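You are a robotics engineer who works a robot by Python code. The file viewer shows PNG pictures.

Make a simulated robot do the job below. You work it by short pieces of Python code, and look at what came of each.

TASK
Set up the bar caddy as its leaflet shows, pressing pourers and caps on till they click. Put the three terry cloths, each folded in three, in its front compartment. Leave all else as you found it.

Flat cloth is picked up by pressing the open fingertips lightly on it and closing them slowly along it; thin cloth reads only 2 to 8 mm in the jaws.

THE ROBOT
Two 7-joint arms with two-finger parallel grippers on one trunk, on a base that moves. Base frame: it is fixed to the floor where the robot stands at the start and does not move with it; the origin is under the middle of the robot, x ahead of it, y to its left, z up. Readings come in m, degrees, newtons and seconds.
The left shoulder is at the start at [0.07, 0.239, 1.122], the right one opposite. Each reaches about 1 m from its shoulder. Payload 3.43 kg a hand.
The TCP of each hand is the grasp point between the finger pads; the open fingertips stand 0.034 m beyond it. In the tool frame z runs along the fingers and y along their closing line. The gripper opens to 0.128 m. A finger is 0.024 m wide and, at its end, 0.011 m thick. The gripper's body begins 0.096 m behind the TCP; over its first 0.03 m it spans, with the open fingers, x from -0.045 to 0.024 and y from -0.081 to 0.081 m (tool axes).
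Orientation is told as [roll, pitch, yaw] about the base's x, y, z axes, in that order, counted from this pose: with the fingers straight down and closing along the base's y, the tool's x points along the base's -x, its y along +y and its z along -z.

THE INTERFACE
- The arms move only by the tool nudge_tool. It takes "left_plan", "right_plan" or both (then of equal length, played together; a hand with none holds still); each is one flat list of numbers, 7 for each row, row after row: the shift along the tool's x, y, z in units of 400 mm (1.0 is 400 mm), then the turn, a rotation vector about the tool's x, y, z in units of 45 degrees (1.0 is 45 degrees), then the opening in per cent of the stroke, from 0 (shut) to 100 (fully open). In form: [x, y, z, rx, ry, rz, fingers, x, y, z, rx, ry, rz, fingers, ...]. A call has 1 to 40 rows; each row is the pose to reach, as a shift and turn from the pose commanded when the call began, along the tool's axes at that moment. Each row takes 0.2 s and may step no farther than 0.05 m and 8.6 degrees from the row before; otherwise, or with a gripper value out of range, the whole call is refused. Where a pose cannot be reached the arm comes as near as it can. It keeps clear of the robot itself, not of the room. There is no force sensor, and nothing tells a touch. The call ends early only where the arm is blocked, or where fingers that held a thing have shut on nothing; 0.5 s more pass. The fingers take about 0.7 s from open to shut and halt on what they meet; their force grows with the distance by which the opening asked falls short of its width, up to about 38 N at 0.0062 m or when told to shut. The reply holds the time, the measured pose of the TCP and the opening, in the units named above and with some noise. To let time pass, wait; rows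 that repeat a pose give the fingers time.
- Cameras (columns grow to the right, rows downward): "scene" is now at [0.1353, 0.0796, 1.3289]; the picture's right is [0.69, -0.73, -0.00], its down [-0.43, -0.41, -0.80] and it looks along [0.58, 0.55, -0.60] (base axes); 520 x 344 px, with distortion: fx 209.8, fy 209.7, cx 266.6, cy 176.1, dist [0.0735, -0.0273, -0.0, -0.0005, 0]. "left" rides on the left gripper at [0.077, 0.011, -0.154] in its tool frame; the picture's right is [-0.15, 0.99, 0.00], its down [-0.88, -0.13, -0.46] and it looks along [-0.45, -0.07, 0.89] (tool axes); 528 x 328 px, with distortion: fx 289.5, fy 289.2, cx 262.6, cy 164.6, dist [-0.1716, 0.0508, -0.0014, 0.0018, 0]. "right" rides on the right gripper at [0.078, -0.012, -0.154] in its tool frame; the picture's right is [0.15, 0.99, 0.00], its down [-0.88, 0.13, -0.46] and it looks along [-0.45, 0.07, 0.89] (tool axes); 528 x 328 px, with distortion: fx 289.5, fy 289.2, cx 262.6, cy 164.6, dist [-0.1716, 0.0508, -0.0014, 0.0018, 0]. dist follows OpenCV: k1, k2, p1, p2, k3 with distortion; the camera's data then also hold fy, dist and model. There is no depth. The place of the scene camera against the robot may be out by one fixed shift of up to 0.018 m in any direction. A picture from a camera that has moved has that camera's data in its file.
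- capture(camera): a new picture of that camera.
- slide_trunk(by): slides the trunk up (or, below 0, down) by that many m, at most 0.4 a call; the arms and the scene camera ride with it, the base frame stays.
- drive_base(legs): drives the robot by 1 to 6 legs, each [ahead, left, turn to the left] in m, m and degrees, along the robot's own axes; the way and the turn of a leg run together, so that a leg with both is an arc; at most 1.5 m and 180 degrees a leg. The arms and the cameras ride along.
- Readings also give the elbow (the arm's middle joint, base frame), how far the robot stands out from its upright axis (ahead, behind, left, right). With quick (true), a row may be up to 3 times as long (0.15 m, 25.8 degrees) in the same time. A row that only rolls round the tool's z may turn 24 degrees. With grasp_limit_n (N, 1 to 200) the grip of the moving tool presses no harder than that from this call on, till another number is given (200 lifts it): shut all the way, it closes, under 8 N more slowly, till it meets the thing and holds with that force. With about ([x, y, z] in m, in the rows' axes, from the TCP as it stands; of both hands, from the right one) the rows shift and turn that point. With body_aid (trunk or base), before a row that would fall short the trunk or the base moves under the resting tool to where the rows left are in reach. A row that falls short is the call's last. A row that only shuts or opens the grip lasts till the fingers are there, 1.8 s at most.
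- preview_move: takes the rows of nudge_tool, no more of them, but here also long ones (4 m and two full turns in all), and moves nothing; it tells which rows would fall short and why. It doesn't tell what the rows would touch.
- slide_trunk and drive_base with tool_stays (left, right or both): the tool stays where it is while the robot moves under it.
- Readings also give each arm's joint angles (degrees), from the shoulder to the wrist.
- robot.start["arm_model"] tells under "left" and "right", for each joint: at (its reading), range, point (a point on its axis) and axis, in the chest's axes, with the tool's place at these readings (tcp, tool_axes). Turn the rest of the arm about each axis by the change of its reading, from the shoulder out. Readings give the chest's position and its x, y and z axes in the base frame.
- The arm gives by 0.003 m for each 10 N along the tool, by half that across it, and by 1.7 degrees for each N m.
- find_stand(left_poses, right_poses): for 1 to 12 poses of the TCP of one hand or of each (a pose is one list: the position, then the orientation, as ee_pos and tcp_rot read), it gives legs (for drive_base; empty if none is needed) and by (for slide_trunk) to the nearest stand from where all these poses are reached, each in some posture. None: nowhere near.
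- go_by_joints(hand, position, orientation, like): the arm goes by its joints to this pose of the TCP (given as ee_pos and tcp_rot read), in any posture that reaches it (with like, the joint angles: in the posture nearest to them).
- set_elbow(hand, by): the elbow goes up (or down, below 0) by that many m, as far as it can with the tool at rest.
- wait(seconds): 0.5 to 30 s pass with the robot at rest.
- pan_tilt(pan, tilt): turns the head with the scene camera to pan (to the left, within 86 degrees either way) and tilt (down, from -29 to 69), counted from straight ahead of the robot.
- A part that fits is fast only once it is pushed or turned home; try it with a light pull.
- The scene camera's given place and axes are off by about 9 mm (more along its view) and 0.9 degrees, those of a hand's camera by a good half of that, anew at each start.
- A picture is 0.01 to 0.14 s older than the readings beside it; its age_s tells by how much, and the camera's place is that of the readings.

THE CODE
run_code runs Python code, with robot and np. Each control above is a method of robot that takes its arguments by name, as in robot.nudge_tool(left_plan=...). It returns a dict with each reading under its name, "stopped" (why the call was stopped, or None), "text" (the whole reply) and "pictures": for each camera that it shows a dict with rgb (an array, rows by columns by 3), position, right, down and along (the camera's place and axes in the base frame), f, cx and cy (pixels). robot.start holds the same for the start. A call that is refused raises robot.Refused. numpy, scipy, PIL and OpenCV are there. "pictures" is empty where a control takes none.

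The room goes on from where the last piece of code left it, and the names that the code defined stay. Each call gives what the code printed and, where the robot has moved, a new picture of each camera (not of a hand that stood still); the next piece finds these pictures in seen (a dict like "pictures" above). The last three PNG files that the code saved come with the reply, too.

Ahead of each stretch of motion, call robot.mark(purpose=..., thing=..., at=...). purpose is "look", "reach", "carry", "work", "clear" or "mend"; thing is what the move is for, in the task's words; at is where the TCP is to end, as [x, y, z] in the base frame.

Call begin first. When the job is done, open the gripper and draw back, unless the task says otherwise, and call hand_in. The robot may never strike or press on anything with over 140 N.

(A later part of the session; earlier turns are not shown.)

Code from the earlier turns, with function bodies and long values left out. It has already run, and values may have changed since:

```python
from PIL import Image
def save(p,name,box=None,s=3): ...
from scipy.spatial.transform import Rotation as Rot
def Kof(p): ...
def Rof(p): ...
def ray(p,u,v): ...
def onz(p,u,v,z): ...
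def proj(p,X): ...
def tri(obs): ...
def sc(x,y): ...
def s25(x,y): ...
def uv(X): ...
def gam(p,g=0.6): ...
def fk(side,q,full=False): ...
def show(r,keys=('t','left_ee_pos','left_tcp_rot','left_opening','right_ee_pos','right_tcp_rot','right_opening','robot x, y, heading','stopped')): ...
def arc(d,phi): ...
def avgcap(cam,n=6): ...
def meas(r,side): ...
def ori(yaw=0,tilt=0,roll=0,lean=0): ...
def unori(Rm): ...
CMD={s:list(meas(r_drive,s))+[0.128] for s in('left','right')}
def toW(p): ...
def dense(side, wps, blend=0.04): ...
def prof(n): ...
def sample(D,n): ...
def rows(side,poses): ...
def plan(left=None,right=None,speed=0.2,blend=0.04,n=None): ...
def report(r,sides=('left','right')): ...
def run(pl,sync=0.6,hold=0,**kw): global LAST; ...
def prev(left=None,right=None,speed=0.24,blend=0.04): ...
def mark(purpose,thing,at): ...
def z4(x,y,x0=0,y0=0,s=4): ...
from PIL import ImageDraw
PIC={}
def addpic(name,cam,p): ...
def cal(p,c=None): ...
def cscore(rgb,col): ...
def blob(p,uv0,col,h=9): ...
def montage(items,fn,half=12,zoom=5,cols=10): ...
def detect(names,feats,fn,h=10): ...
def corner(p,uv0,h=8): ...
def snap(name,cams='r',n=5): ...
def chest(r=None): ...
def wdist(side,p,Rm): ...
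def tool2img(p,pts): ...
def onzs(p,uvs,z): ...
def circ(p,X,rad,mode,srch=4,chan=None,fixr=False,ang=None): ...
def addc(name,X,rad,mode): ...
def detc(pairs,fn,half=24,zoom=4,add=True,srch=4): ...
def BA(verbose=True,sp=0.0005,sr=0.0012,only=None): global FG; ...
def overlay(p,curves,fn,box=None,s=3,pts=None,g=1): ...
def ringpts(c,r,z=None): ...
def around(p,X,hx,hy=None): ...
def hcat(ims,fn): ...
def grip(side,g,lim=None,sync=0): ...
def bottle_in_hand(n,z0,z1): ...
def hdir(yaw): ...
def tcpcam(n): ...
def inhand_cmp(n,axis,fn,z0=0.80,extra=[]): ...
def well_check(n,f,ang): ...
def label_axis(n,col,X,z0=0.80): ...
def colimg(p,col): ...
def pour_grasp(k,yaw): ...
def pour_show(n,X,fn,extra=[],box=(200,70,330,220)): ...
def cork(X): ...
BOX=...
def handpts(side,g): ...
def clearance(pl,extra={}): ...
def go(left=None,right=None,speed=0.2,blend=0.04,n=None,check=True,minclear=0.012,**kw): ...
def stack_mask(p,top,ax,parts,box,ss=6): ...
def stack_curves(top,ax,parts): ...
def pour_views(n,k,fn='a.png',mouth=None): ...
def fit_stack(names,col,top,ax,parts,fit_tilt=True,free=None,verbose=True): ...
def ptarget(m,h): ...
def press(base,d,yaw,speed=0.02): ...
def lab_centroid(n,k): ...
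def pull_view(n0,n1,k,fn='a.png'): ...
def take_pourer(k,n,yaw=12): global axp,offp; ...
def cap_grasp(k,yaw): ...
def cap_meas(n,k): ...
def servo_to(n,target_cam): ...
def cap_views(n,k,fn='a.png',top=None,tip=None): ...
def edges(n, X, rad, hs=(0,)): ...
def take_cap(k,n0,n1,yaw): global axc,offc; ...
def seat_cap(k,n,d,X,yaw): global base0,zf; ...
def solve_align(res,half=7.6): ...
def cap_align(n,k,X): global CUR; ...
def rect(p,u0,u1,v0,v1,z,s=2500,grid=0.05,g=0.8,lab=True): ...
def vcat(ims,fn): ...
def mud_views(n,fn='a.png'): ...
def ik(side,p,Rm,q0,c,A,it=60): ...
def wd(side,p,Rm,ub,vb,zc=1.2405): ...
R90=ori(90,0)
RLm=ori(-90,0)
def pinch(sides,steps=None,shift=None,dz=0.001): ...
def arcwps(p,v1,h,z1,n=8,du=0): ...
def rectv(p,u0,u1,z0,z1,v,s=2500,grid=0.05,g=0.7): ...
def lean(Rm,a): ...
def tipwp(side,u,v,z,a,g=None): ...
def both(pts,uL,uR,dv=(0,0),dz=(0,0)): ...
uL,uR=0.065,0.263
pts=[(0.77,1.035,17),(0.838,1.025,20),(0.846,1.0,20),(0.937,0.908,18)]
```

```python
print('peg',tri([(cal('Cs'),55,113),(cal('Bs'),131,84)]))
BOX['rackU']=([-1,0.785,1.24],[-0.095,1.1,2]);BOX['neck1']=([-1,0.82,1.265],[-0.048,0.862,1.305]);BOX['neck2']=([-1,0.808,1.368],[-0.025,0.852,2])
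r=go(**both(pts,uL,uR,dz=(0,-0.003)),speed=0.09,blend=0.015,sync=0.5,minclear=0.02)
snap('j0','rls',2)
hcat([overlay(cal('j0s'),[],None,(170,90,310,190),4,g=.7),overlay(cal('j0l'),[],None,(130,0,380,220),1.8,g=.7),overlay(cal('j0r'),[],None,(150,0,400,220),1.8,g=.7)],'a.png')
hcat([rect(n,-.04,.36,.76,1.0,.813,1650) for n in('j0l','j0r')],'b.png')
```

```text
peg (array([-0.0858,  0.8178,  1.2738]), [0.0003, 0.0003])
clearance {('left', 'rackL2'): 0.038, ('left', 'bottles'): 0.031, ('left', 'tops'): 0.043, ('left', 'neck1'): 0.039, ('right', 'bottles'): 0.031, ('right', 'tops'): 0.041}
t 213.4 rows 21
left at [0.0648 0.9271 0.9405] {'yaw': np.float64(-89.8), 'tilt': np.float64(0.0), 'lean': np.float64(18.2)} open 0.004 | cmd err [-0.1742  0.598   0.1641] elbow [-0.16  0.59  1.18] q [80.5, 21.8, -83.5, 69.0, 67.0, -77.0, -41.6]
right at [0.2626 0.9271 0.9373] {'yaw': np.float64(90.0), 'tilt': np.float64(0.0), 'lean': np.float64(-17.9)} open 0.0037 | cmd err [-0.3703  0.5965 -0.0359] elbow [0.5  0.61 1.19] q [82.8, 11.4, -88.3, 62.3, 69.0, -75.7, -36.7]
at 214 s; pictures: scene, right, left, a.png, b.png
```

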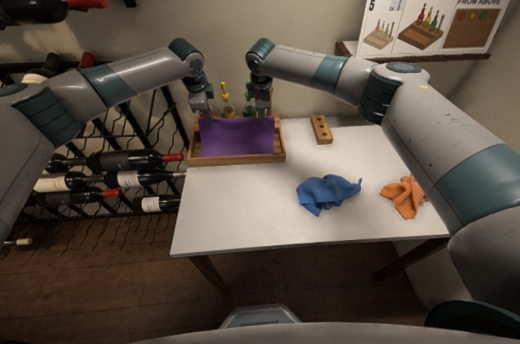

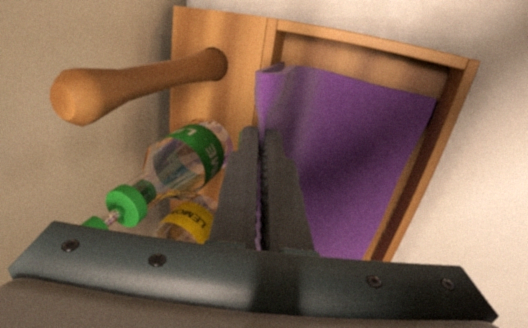

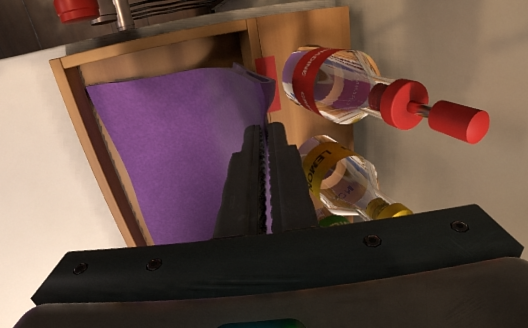

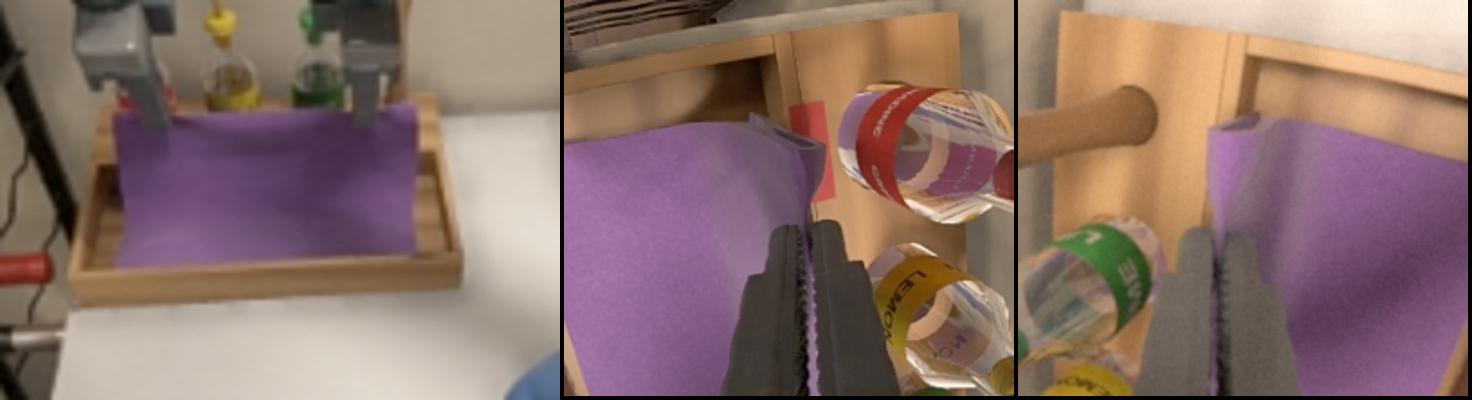

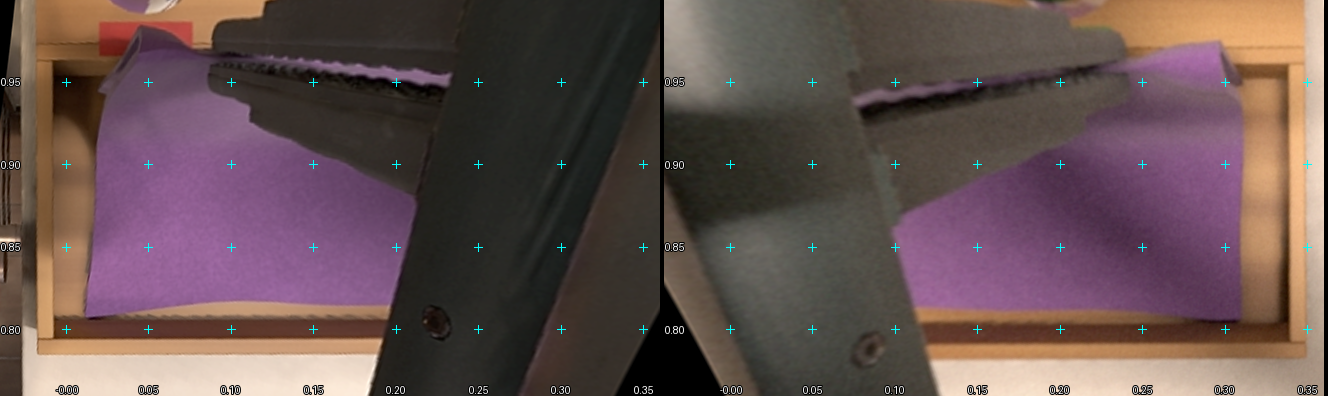

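```python
pts=[(0.89,0.887,15),(0.85,0.857,12),(0.832,0.828,10)]
mark('work','purple cloth',tipwp('right',uR,*pts[-1])[0])
r=go(**both(pts,uL,uR,dv=(0.001,-0.001)),speed=0.07,blend=0.02,sync=0.5)
snap('j1','rls',2)
hcat([overlay(cal('j1s'),[],None,(170,90,310,190),4,g=.7),overlay(cal('j1l'),[],None,(180,0,480,220),1.6,g=.7),overlay(cal('j1r'),[],None,(50,0,350,220),1.6,g=.7)],'a.png')
hcat([rect(n,-.04,.36,.76,1.0,.822,1650) for n in('j1l','j1r')],'b.png')
```

```text
clearance {('left', 'rackL'): 0.035, ('left', 'rackL2'): 0.038, ('left', 'bottles'): 0.033, ('left', 'tops'): 0.043, ('right', 'bottles'): 0.033, ('right', 'tops'): 0.04}
t 216.6 rows 13
left at [0.065  0.8275 0.8619] {'yaw': np.float64(-90.02), 'tilt': np.float64(-0.1), 'lean': np.float64(9.9)} open 0.004 | cmd err [0.0409 0.4257 0.4165] elbow [-0.19  0.57  1.13] q [74.3, 27.2, -86.1, 83.4, 67.8, -79.6, -32.7]
right at [0.2628 0.8251 0.8617] {'yaw': np.float64(89.98), 'tilt': np.float64(0.1), 'lean': np.float64(-10.2)} open 0.0037 | cmd err [-0.1655  0.0473  0.2165] elbow [0.55 0.6  1.14] q [77.0, 17.1, -90.9, 78.9, 69.2, -78.2, -25.7]
at 217 s; pictures: scene, right, left, a.png, b.png
```

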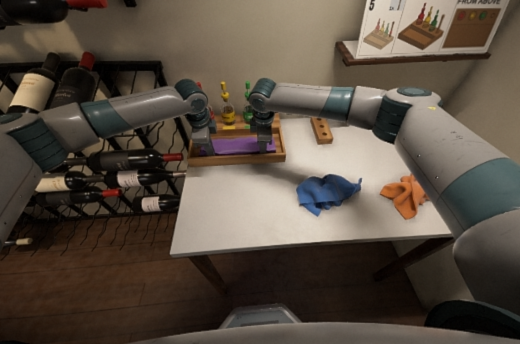

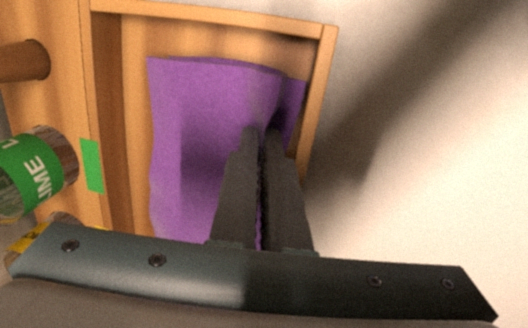

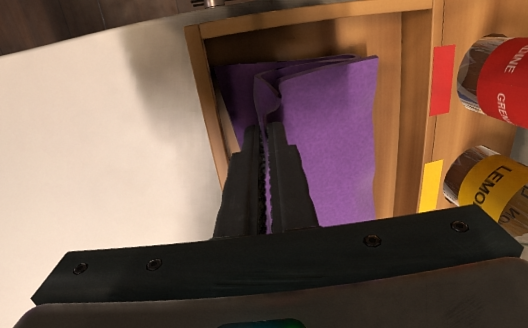

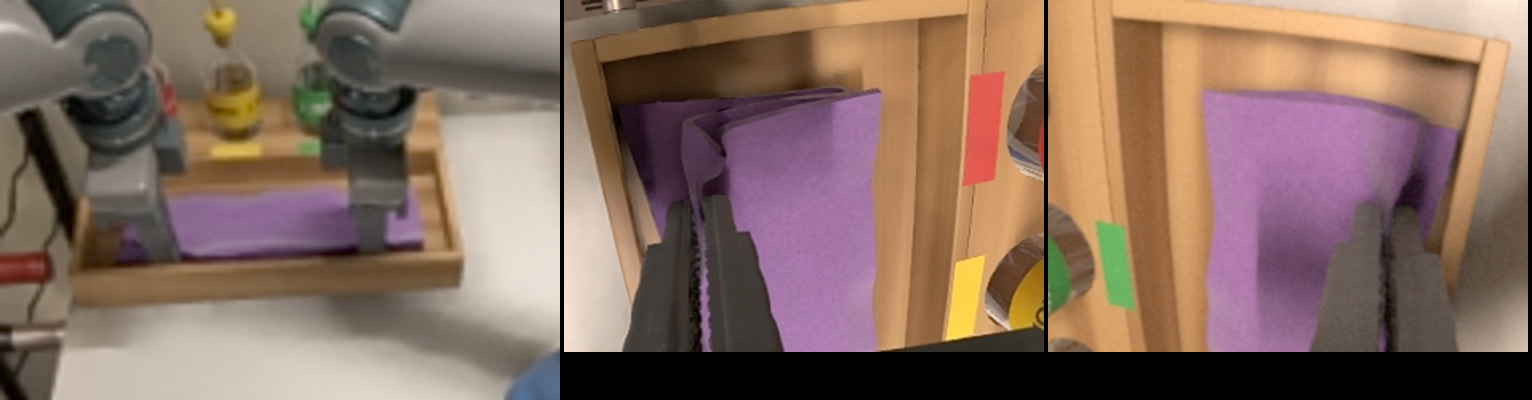

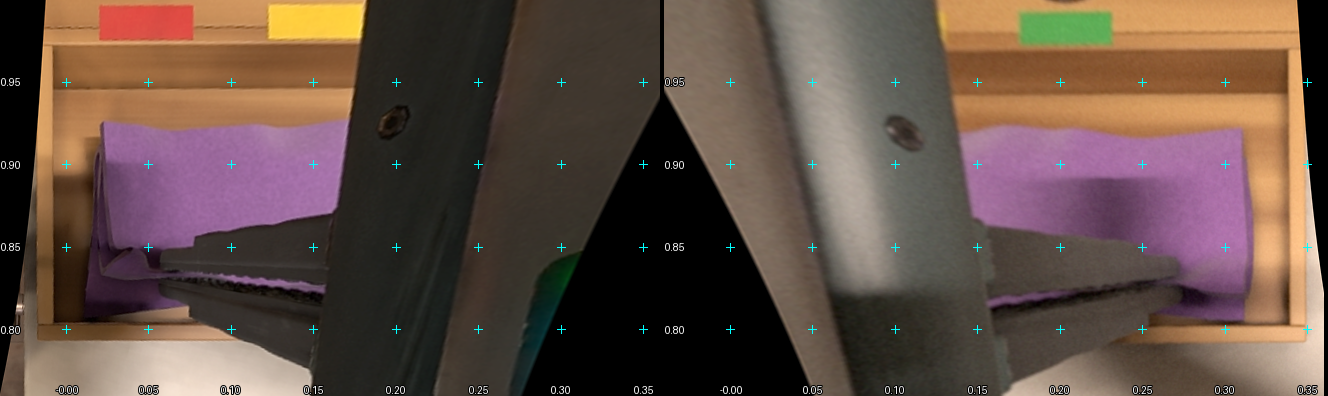

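```python
r=go(**both([(0.827,0.826,10)],uL,uR,dv=(0.0,0.0)),speed=0.04,sync=0)
mark('clear','purple cloth',tipwp('right',uR,0.80,0.93,10)[0])
b=both([(0.831,0.827,10,0.017)],uL,uR);r=run({s:[b[s][0]]*2 for s in b},sync=0)
r=go(**both([(0.828,0.86,10),(0.80,0.93,5,0.035)],uL,uR),speed=0.1,blend=0.02)
snap('j2','rls',3)
hcat([overlay(cal('j2s'),[],None,(170,90,310,190),4,g=.7),overlay(cal('j2l'),[],None,(200,0,440,220),1.8,g=.7),overlay(cal('j2r'),[],None,(90,0,330,220),1.8,g=.7)],'a.png')
hcat([rect(n,-.04,.36,.76,1.0,.822,1650) for n in('j2l','j2r')],'b.png')
```

```text
clearance {('left', 'rackL'): 0.035, ('left', 'rackL2'): 0.044}
t 217.7 rows 1
left at [0.0652 0.8208 0.8598] {'yaw': np.float64(-90.02), 'tilt': np.float64(-0.1), 'lean': np.float64(9.9)} open 0.004 | cmd err [ 0.1757 -0.3146  0.3165] elbow [-0.2   0.57  1.13] q [73.9, 27.7, -86.2, 84.9, 67.4, -79.7, -31.7]
right at [0.2632 0.8213 0.8598] {'yaw': np.float64(89.88), 'tilt': np.float64(0.1), 'lean': np.float64(-10.1)} open 0.0037 | cmd err [0.2006 0.2047 0.3165] elbow [0.55 0.6  1.14] q [76.8, 17.3, -91.0, 79.7, 68.9, -78.3, -25.1]
t 218.3 rows 2
left at [0.0638 0.824  0.8604] {'yaw': np.float64(-90.02), 'tilt': np.float64(-0.1), 'lean': np.float64(9.8)} open 0.0171 | cmd err [-1.2281 -1.1069 -0.0835] elbow [-0.2   0.57  1.13] q [74.0, 27.6, -86.1, 84.2, 67.6, -79.7, -32.3]
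right at [0.2627 0.8247 0.8604] {'yaw': np.float64(89.98), 'tilt': np.float64(0.1), 'lean': np.float64(-10.1)} open 0.0168 | cmd err [-0.2938 -0.4359 -0.0835] elbow [0.55 0.6  1.14] q [76.8, 17.0, -90.8, 78.9, 69.2, -78.3, -25.7]
clearance {('left', 'rackL'): 0.035, ('left', 'rackL2'): 0.042}
t 220.6 rows 9
left at [0.0644 0.7962 0.9638] {'yaw': np.float64(-90.09), 'tilt': np.float64(0.1), 'lean': np.float64(5.1)} open 0.0351 | cmd err [-0.5747 -0.8256 -0.0706] elbow [-0.21  0.57  1.19] q [81.6, 29.4, -82.6, 90.1, 78.1, -90.4, -30.3]
right at [0.263  0.7966 0.9643] {'yaw': np.float64(89.89), 'tilt': np.float64(0.1), 'lean': np.float64(-5.2)} open 0.0352 | cmd err [ 0.0261 -0.3972  0.4294] elbow [0.56 0.6  1.2 ] q [84.4, 18.8, -86.9, 84.9, 79.6, -88.4, -23.9]
at 221 s; pictures: scene, right, left, a.png, b.png
```

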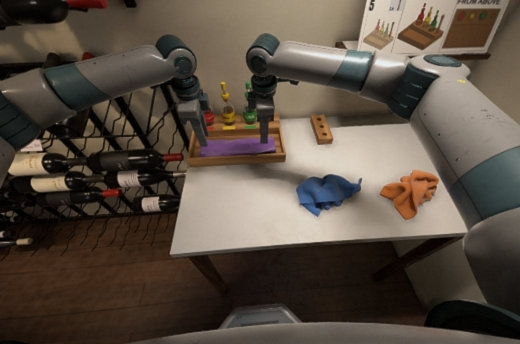

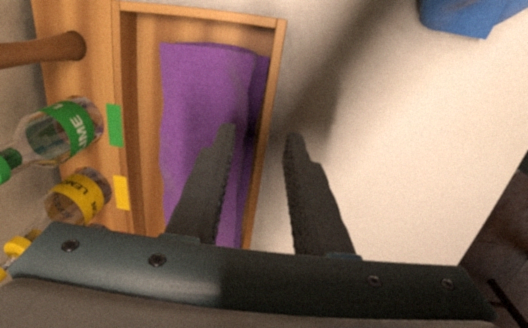

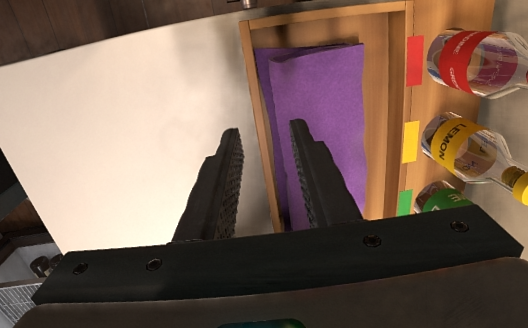

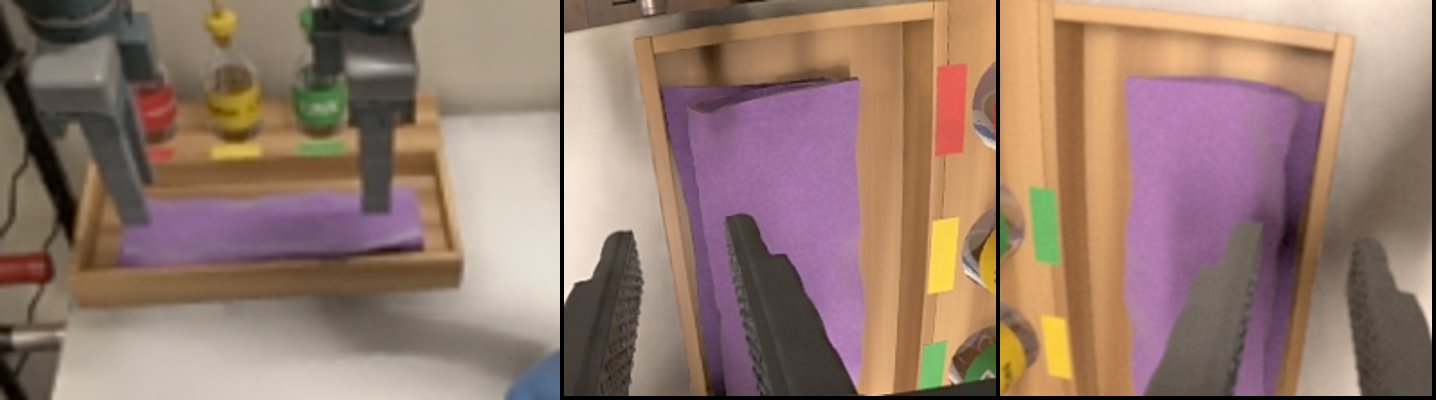

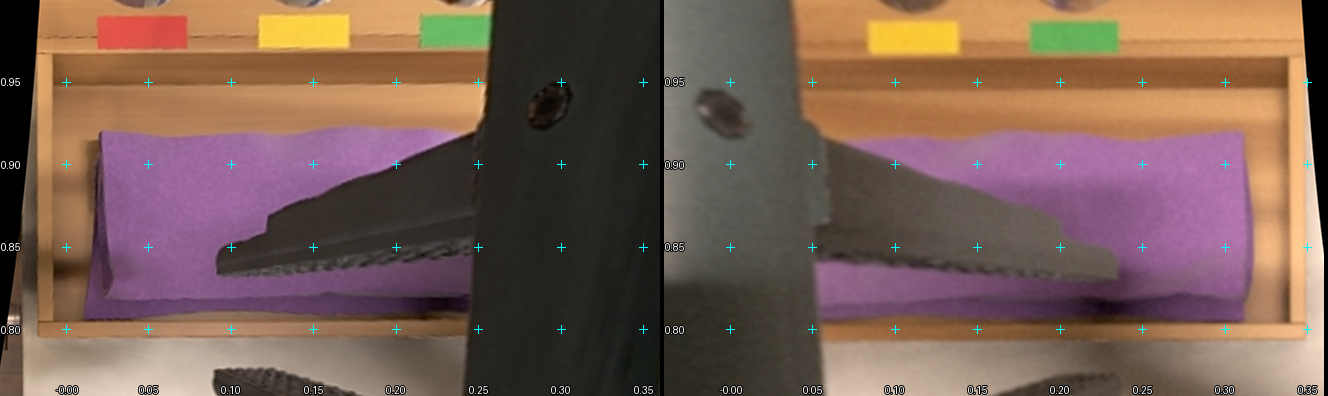

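```python
Xb=np.array([0.475,0.63,0.825])
def crop3(n,X,rad,size=440,g=.65,pts=None,curves=[]):
    p=cal(n);h=int(rad*p['f']/np.linalg.norm(X-p['position']));im=overlay(p,curves,None,around(p,X,h),size/2/h,g=g,pts=pts);ImageDraw.Draw(im).text((3,3),n,fill='white',stroke_width=1,stroke_fill='black');return im
def gridim(ims,cols,fn):
    w=max(i.width for i in ims)+3;h=max(i.height for i in ims)+3;im=Image.new('RGB',(w*cols,h*((len(ims)+cols-1)//cols)))
    for i,a in enumerate(ims): im.paste(a,((i%cols)*w,(i//cols)*h))
    im.save(fn)
gridim([crop3(n,Xb,.135) for n in('Qs','Ps','j2s','Cr','Br','Mr')],3,'a.png')
gridim([crop3(n,Xb,.135) for n in('e0r','f0r','Nr','g0l','Bl','Ul')],3,'b.png')
rect('Qs',.33,.65,.51,.75,.82,3600,.02,g=.7).save('c.png')
```

```text
at 221 s; pictures: a.png, b.png, c.png
```

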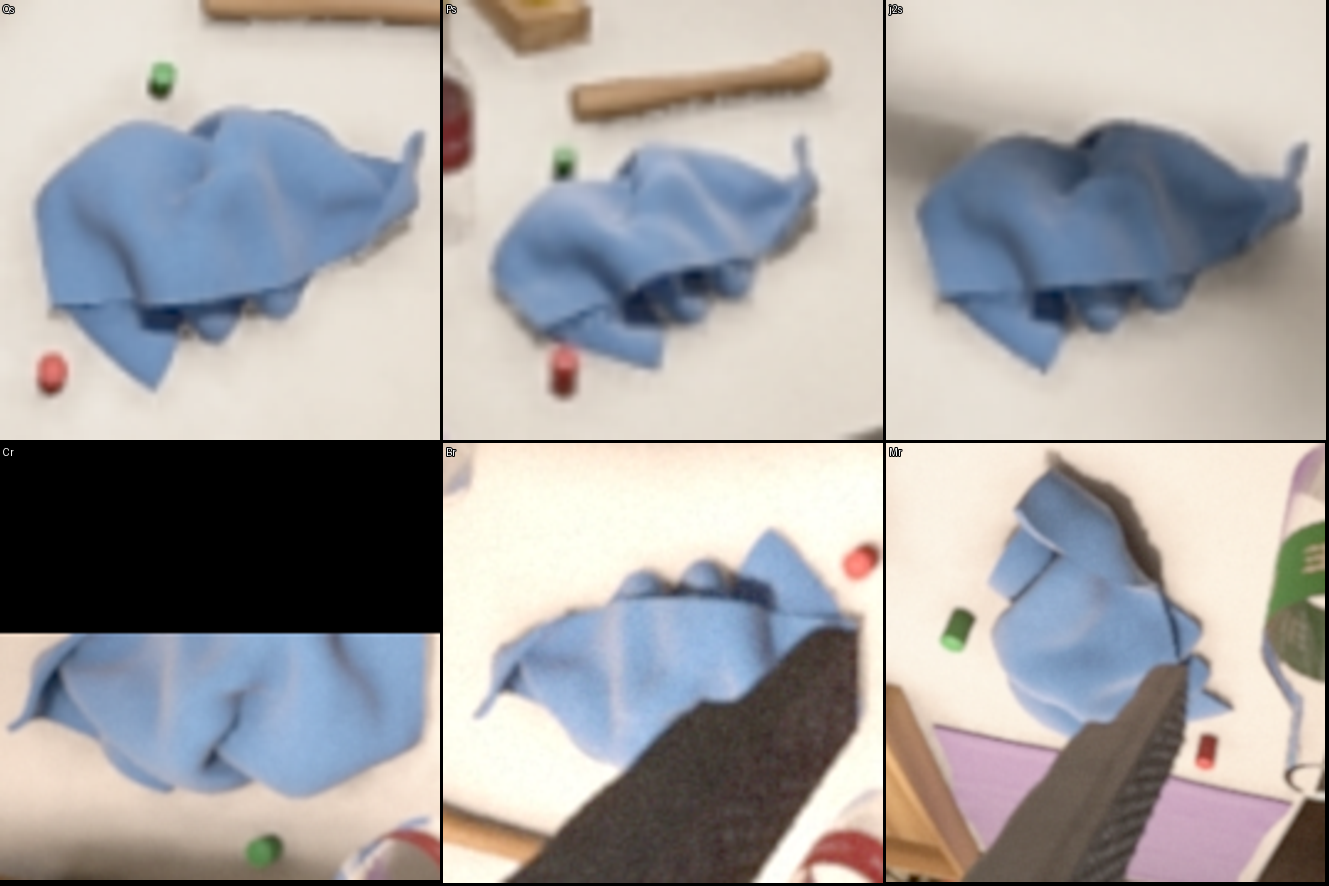

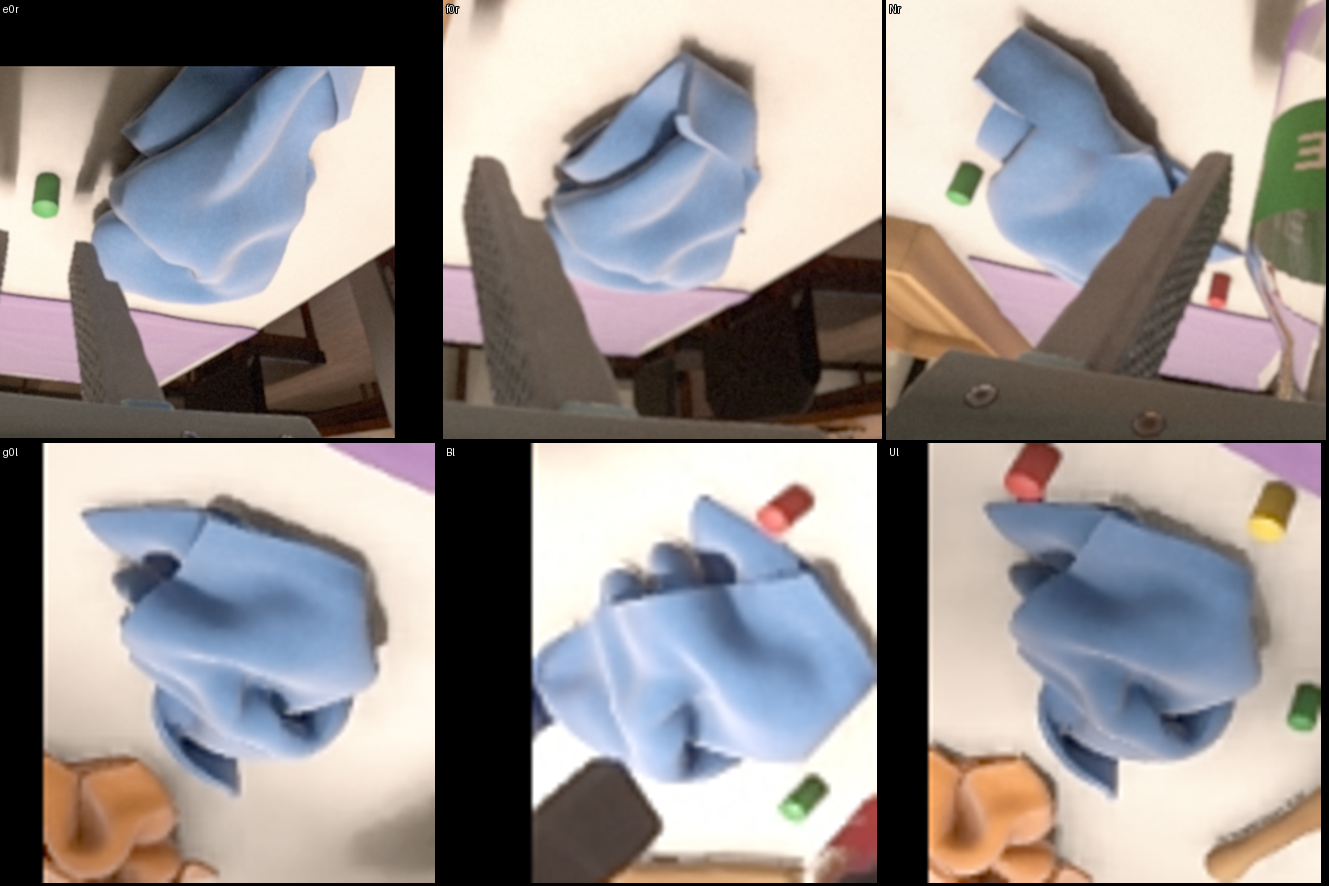

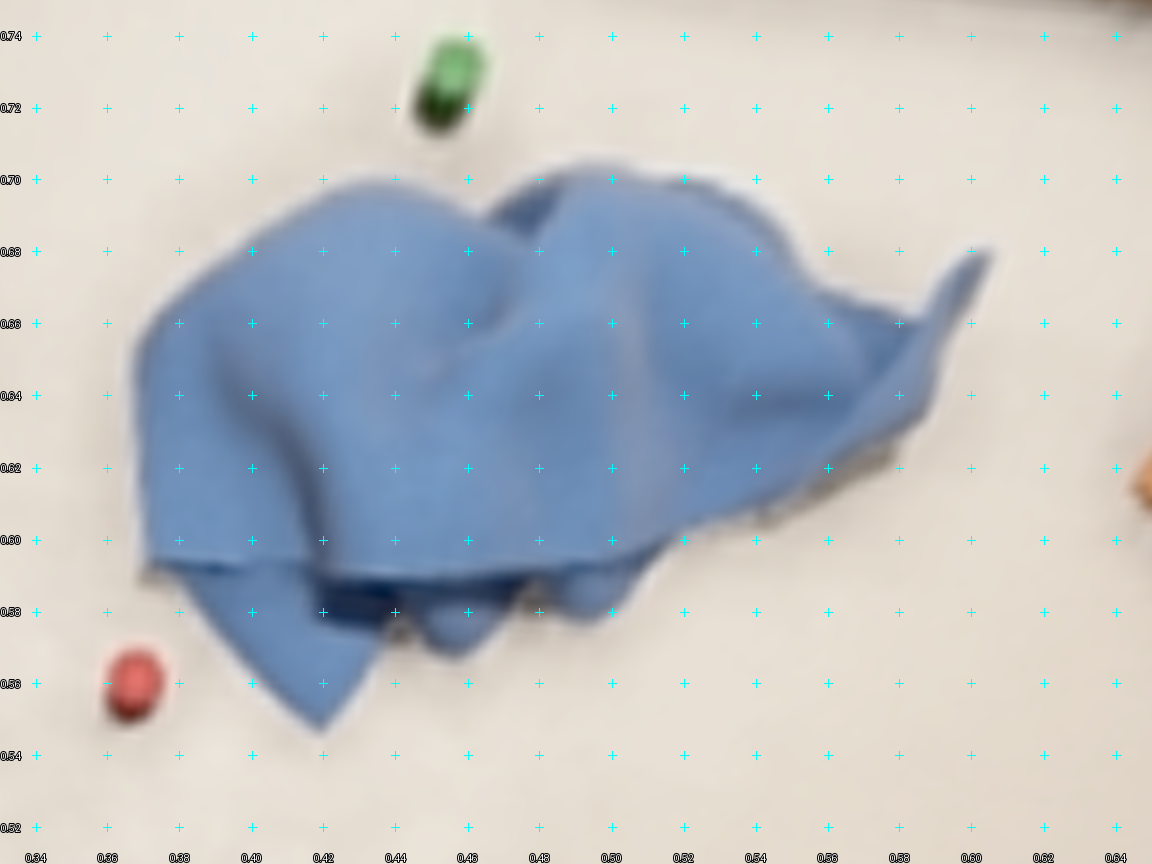

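```python
def cp(n,X,rad,x,y,size=440):
    p=cal(n);h=int(rad*p['f']/np.linalg.norm(X-p['position']));b=[int(v) for v in around(p,X,h)];s=size/2/h
    return (p,b[0]+((x%(size+3))+.5)/s-.5,b[1]+((y%(size+3))+.5)/s-.5)
T_=lambda *a:tri([cp(n,Xb,.135,x,y) for n,x,y in a])
K1,e=T_(('Qs',51,304),('g0l',212,513),('Bl',805,571),('j2s',940,296),('Ul',1112,512));print('K1',K1,e)
K2,e=T_(('Qs',422,132),('Ps',802,136),('j2s',1305,143),('Cr',9,727),('Br',476,717),('Mr',1016,507),('Nr',976,77),('g0l',238,796));print('K2',K2,e)
F2,e=T_(('Mr',1054,466),('Nr',1022,28),('f0r',686,52),('Qs',416,208));print('flap foot',F2,e)
K3,e=T_(('Qs',155,390),('j2s',1045,373),('g0l',82,513),('Bl',702,494),('Br',771,529));print('K3',K3,e)
E2,e=T_(('Mr',1148,585),('Nr',1150,152),('Qs',310,272));print('edge',E2,e)
L1,e=T_(('Qs',37,205),('j2s',918,210),('Bl',876,680),('Cr',422,738));print('left fold',L1,e)
gridim([crop3(n,K1,.05,pts=[K1,K3]) for n in('c0r','d0r','g0l','Cl','Pl','Qs')],3,'a.png')
gridim([crop3(n,K2,.06,pts=[K2,F2,E2]) for n in('Mr','Nr','f0r','f1r','Cr','Qs')],3,'b.png')
```

```text
K1 [0.3719 0.5968 0.8113] [0.0008, 0.0006, 0.003, 0.0009, 0.0015]
K2 [0.5965 0.6717 0.834 ] [0.0014, 0.0015, 0.0006, 0.0006, 0.0012, 0.001, 0.0016, 0.0023]
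flap foot [0.5943 0.6582 0.7999] [0.0056, 0.0069, 0.005, 0.0166]
K3 [0.4218 0.5516 0.8017] [0.0008, 0.0004, 0.0013, 0.0013, 0.0014]
edge [0.5221 0.6109 0.7999] [0.0038, 0.0023, 0.0031]
left fold [0.3687 0.6585 0.809 ] [0.0027, 0.0008, 0.0029, 0.0017]
at 221 s; pictures: a.png, b.png
```

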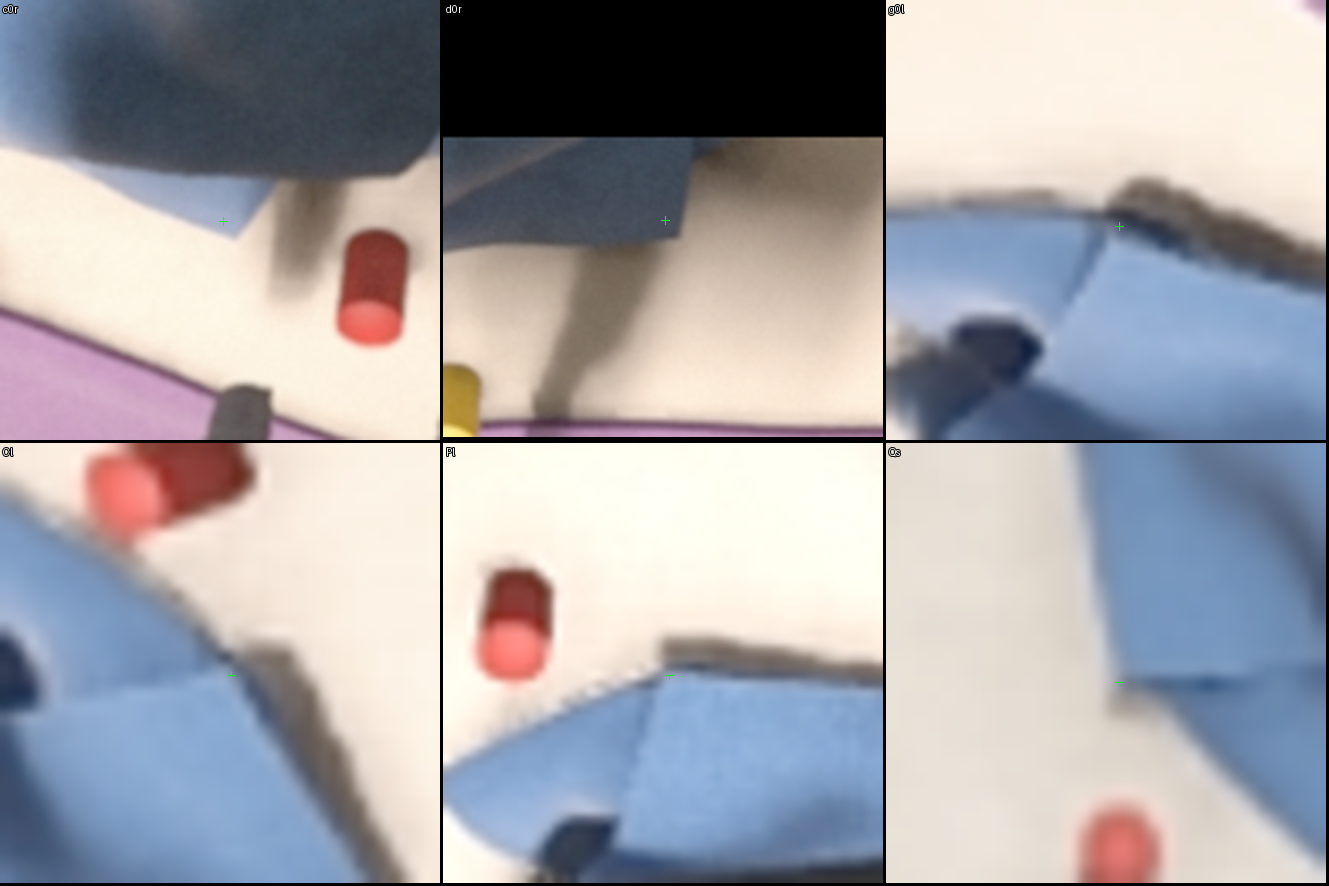

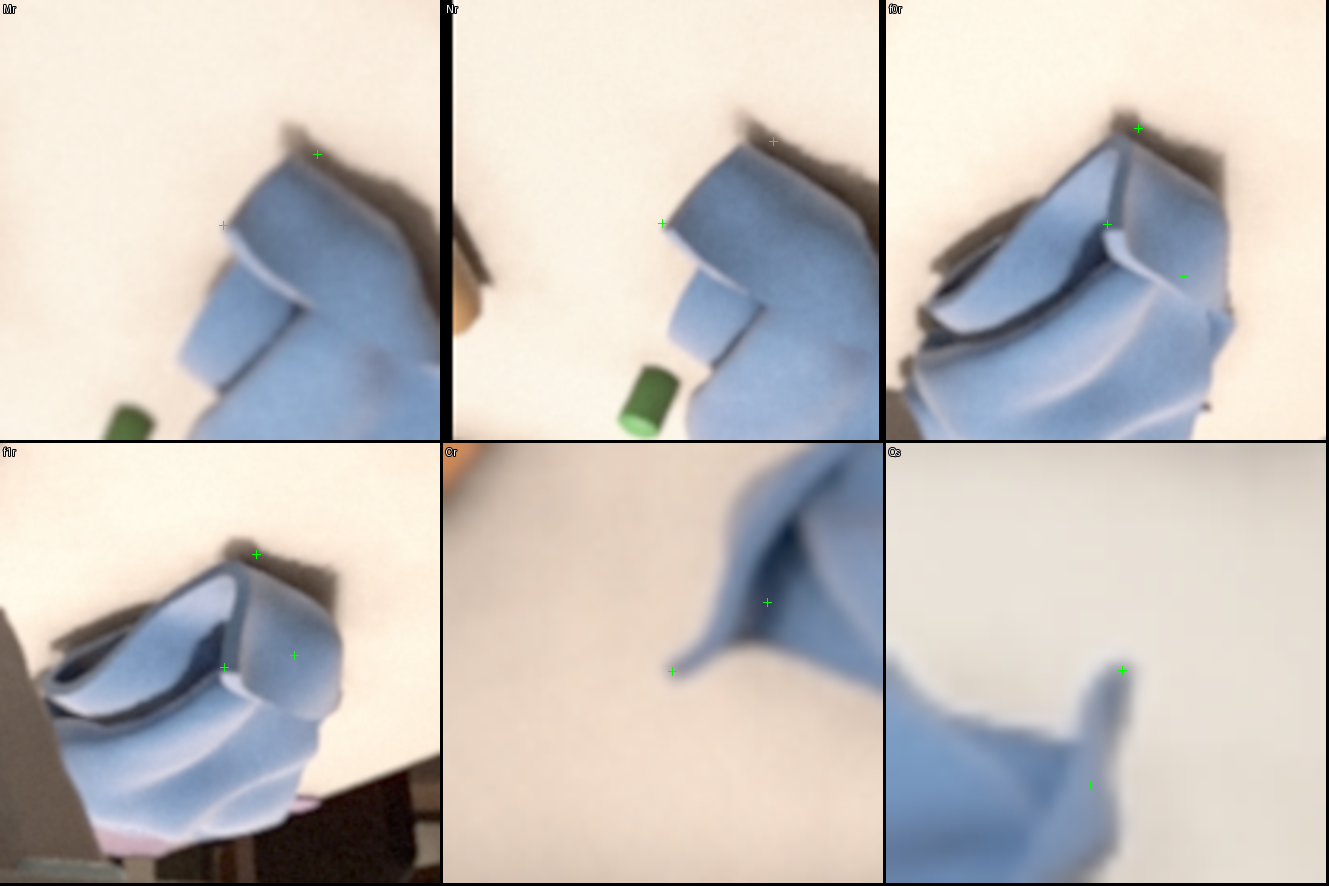

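```python
mark('reach','blue cloth',[0.59,0.66,0.91])
r=go(left=[((0.20,0.66,0.96),ori(-75,5)),((0.365,0.575,0.895),ori(-50,12),0.035)],right=[((0.45,0.73,0.97),ori(120,0)),((0.591,0.662,0.91),ori(152,0),0.035)],speed=0.22,blend=0.08)
snap('k0','rls',5)
hcat([overlay(cal('k0l'),[],None,(170,10,380,220),3.2,g=.7,pts=[K1,K3]),overlay(cal('k0r'),[],None,(160,10,370,220),3.2,g=.7,pts=[K2])],'a.png')
```

```text
t 224.2 rows 12
left at [0.3643 0.5747 0.8947] {'yaw': np.float64(-50.18), 'tilt': np.float64(11.8), 'lean': np.float64(0.1)} open 0.0351 | cmd err [-0.6687 -0.2694 -0.3   ] elbow [-0.01  0.59  1.08] q [68.5, 1.5, -85.9, 107.6, 60.6, -92.4, 52.4]
right at [0.5909 0.6625 0.9104] {'yaw': np.float64(151.9), 'tilt': np.float64(0.0), 'lean': np.float64(0.0)} open 0.0352 | cmd err [-0.1446  0.4774  0.4   ] elbow [0.82 0.41 1.2 ] q [80.4, 62.5, -91.4, 110.2, 82.1, -82.1, -103.5]
at 224 s; pictures: scene, right, left, a.png
```

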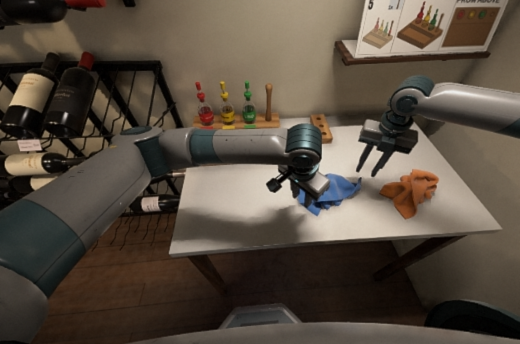

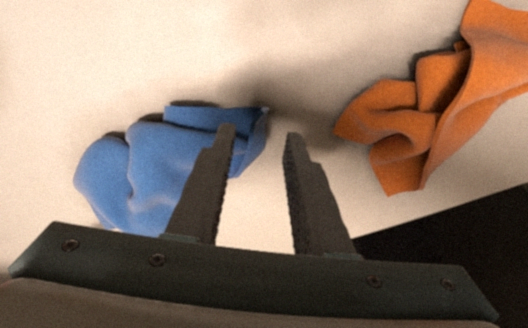

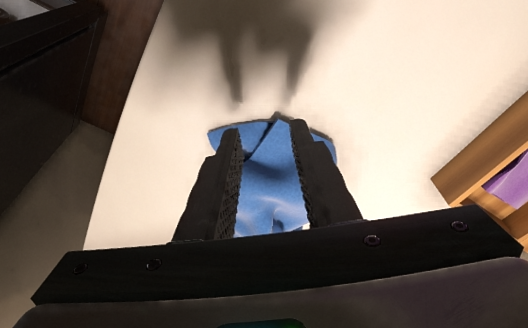

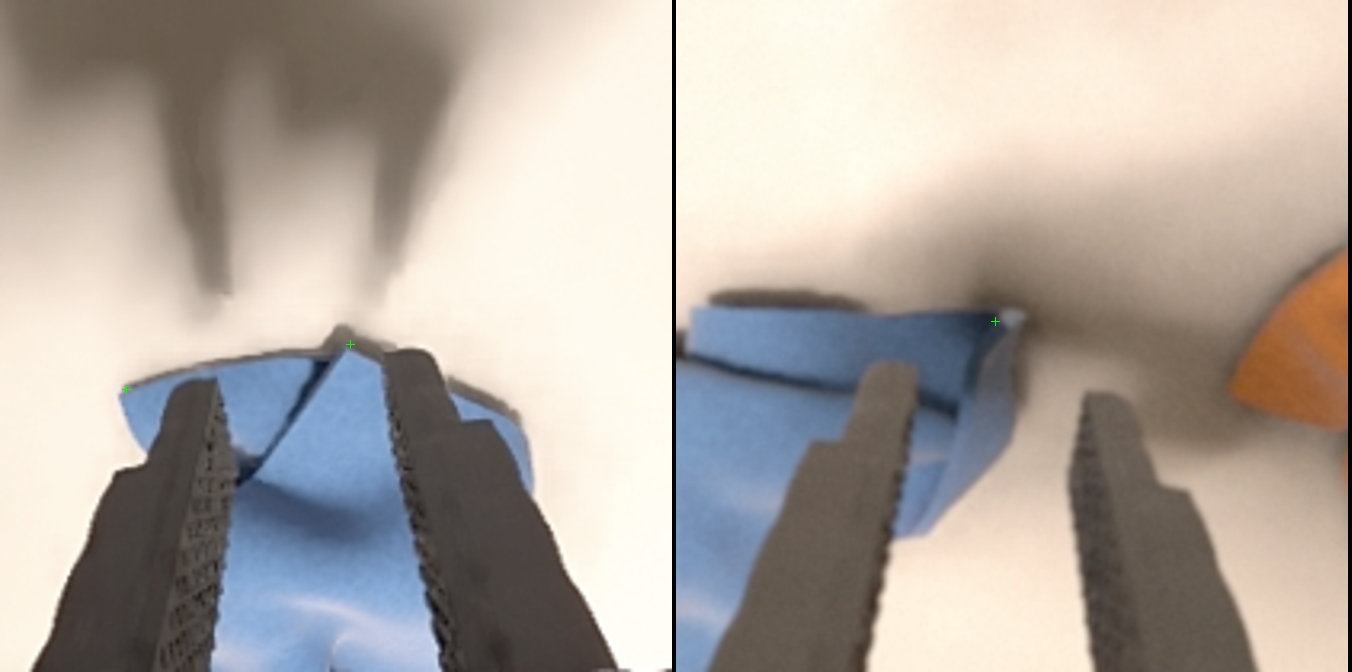

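```python
obs=[cp(n,Xb,.135,x,y) for n,x,y in(('Qs',422,132),('Cr',9,727),('Mr',1016,507),('Nr',976,77))]+[(cal('k0r'),*z4(1020-676,314,160,10,3.2))]
K2,e=tri(obs);print(K2,e)
p=cal('k0r');top=[onz(p,*z4(x-676,y,160,10,3.2),0.835) for x,y in((1020,314),(985,345),(962,400),(950,450))];print(np.array(top))
K1b,e=tri([(cal('k0l'),*z4(349,346,170,10,3.2)),cp('c0r',K1,.05,236,238),cp('d0r',K1,.05,679,238),cp('g0l',K1,.05,1113,229)]);print(K1b,e)
hcat([overlay(cal('k0l'),[],None,(245,100,305,170),10,g=.8,pts=[K1b]),overlay(cal('k0r'),[],None,(220,90,290,180),7.7,g=.7,pts=[K2]+top)],'a.png')
```

```text
[0.5986 0.6709 0.8342] [0.0017, 0.0019, 0.001, 0.0021, 0.0045]
[[0.6032 0.6715 0.835 ]
 [0.5918 0.6666 0.835 ]
 [0.5807 0.6541 0.835 ]
 [0.5723 0.6414 0.835 ]]
[0.3705 0.5947 0.8143] [0.0011, 0.0018, 0.001, 0.0015]
at 224 s; pictures: a.png
```

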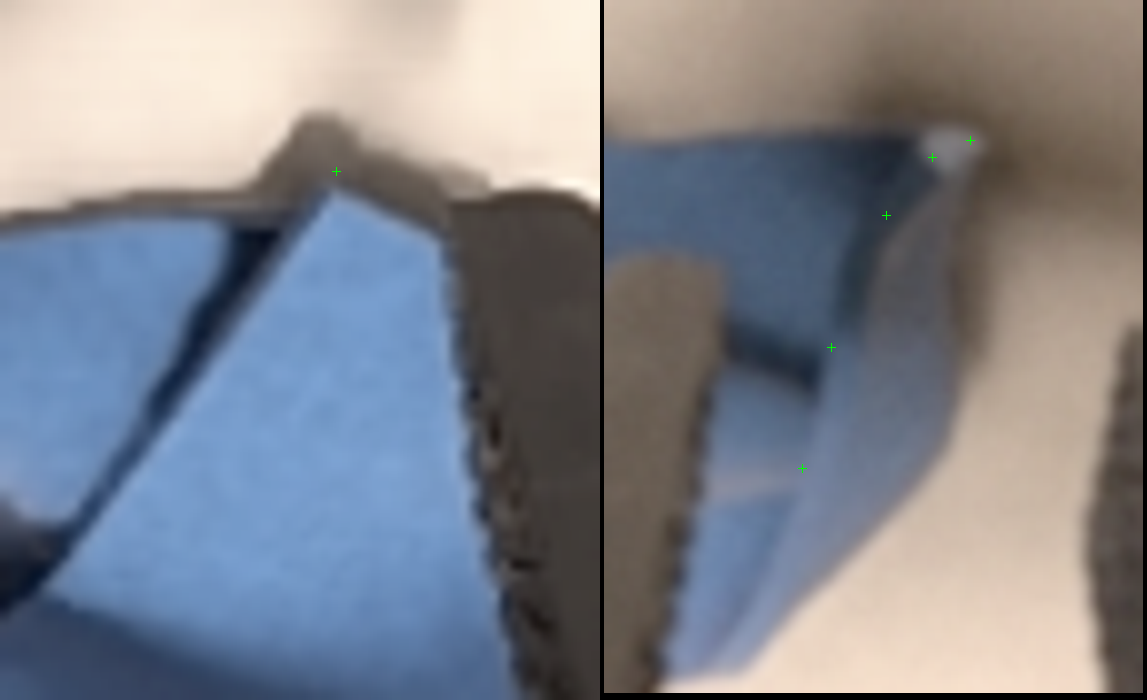

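```python
dd=np.array([0.707,0.707,0]);pL=np.array([0.3712,0.5957,0.8075+0.034])+0.012*dd;pR=np.array([0.592,0.660,0.818+0.034])
RLb=ori(-45,0);RRb=ori(138,0)
mark('reach','blue cloth',pR)
r=go(left=[(pL+[0,0,0.025],RLb,0.05),(pL,)],right=[(pR+[0,0,0.03],RRb,0.032),(pR,)],speed=0.07,blend=0.01,sync=0)
snap('k1','rl',4)
hcat([overlay(cal('k1l'),[],None,(190,70,340,220),4.4,g=.7),overlay(cal('k1r'),[],None,(190,70,340,220),4.4,g=.7)],'a.png')
```

```text
t 226.8 rows 11
left at [0.3803 0.6039 0.8419] {'yaw': np.float64(-44.8), 'tilt': np.float64(0.0), 'lean': np.float64(0.2)} open 0.0503 | cmd err [ 0.5718 -0.2624  0.4   ] elbow [0.04 0.58 1.08] q [67.0, -4.9, -87.8, 87.9, 66.6, -93.2, 46.8]
right at [0.5921 0.6605 0.8523] {'yaw': np.float64(138.1), 'tilt': np.float64(0.0), 'lean': np.float64(0.0)} open 0.0323 | cmd err [0.0879 0.4947 0.3   ] elbow [0.81 0.41 1.17] q [74.2, 61.2, -92.3, 107.6, 77.4, -77.0, -90.0]
at 227 s; pictures: scene, right, left, a.png
```

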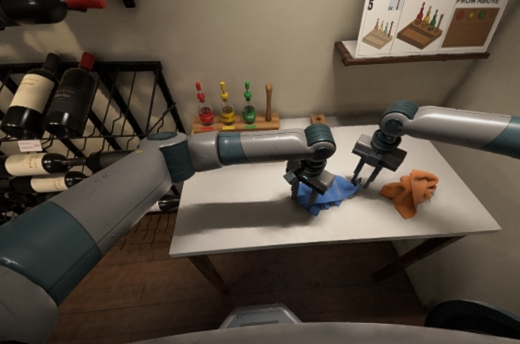

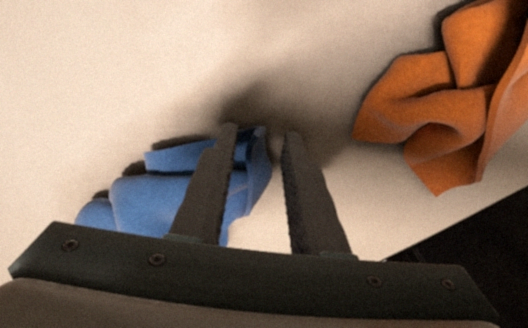

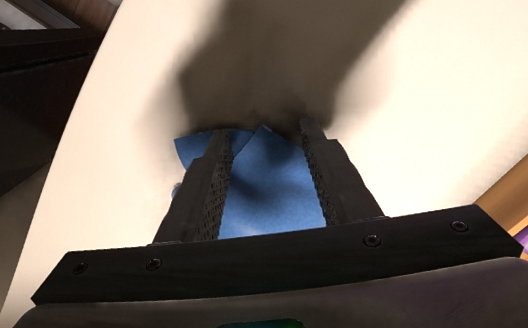

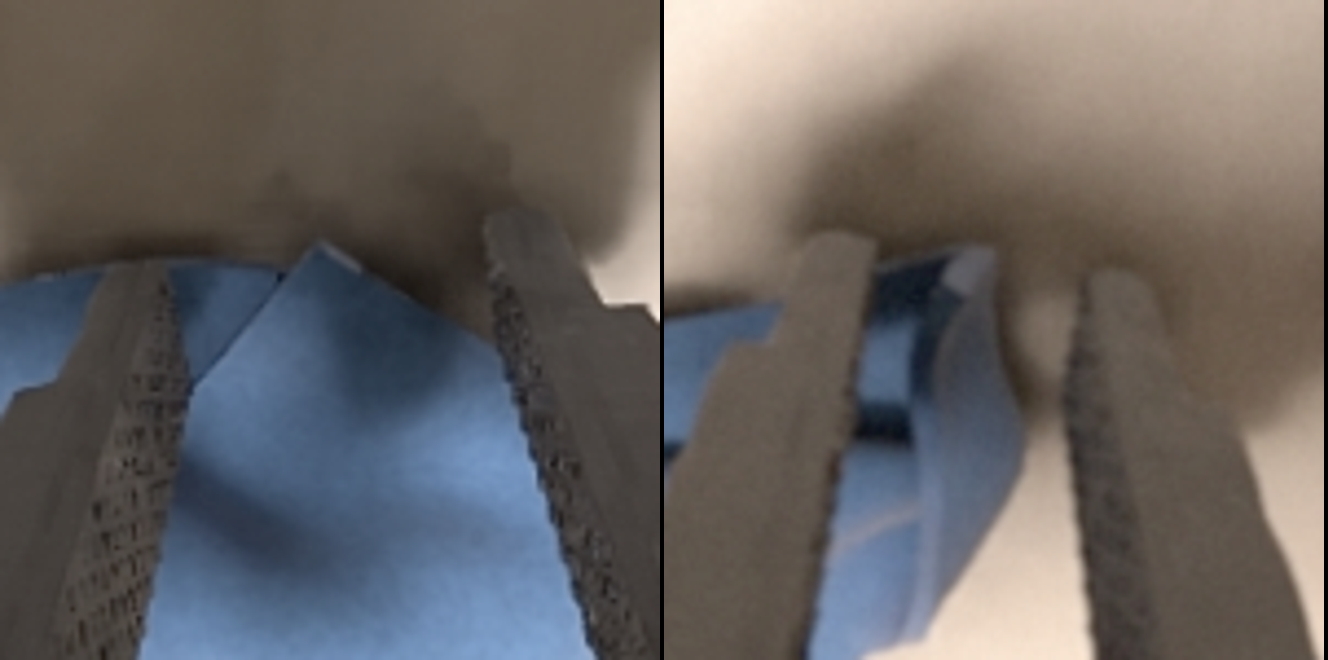

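```python
print(CMD)
snap('m0','rls',3)
```

```text
{'left': [array([0.3797, 0.6042, 0.8415]), array([[-0.7071, -0.7071,  0.    ],
       [-0.7071,  0.7071,  0.    ],
       [-0.    ,  0.    , -1.    ]]), 0.05], 'right': [array([0.592, 0.66 , 0.852]), array([[ 0.6691,  0.7431,  0.    ],
       [ 0.7431, -0.6691,  0.    ],
       [ 0.    ,  0.    , -1.    ]]), 0.032]}
at 227 s; pictures: none, as the robot has not moved
```

```python
save(PIC['m0l'],'a.png',s=2);save(PIC['m0r'],'b.png',s=2);save(PIC['m0s'],'c.png',s=2)
```

```text
at 227 s; pictures: a.png, b.png, c.png
```

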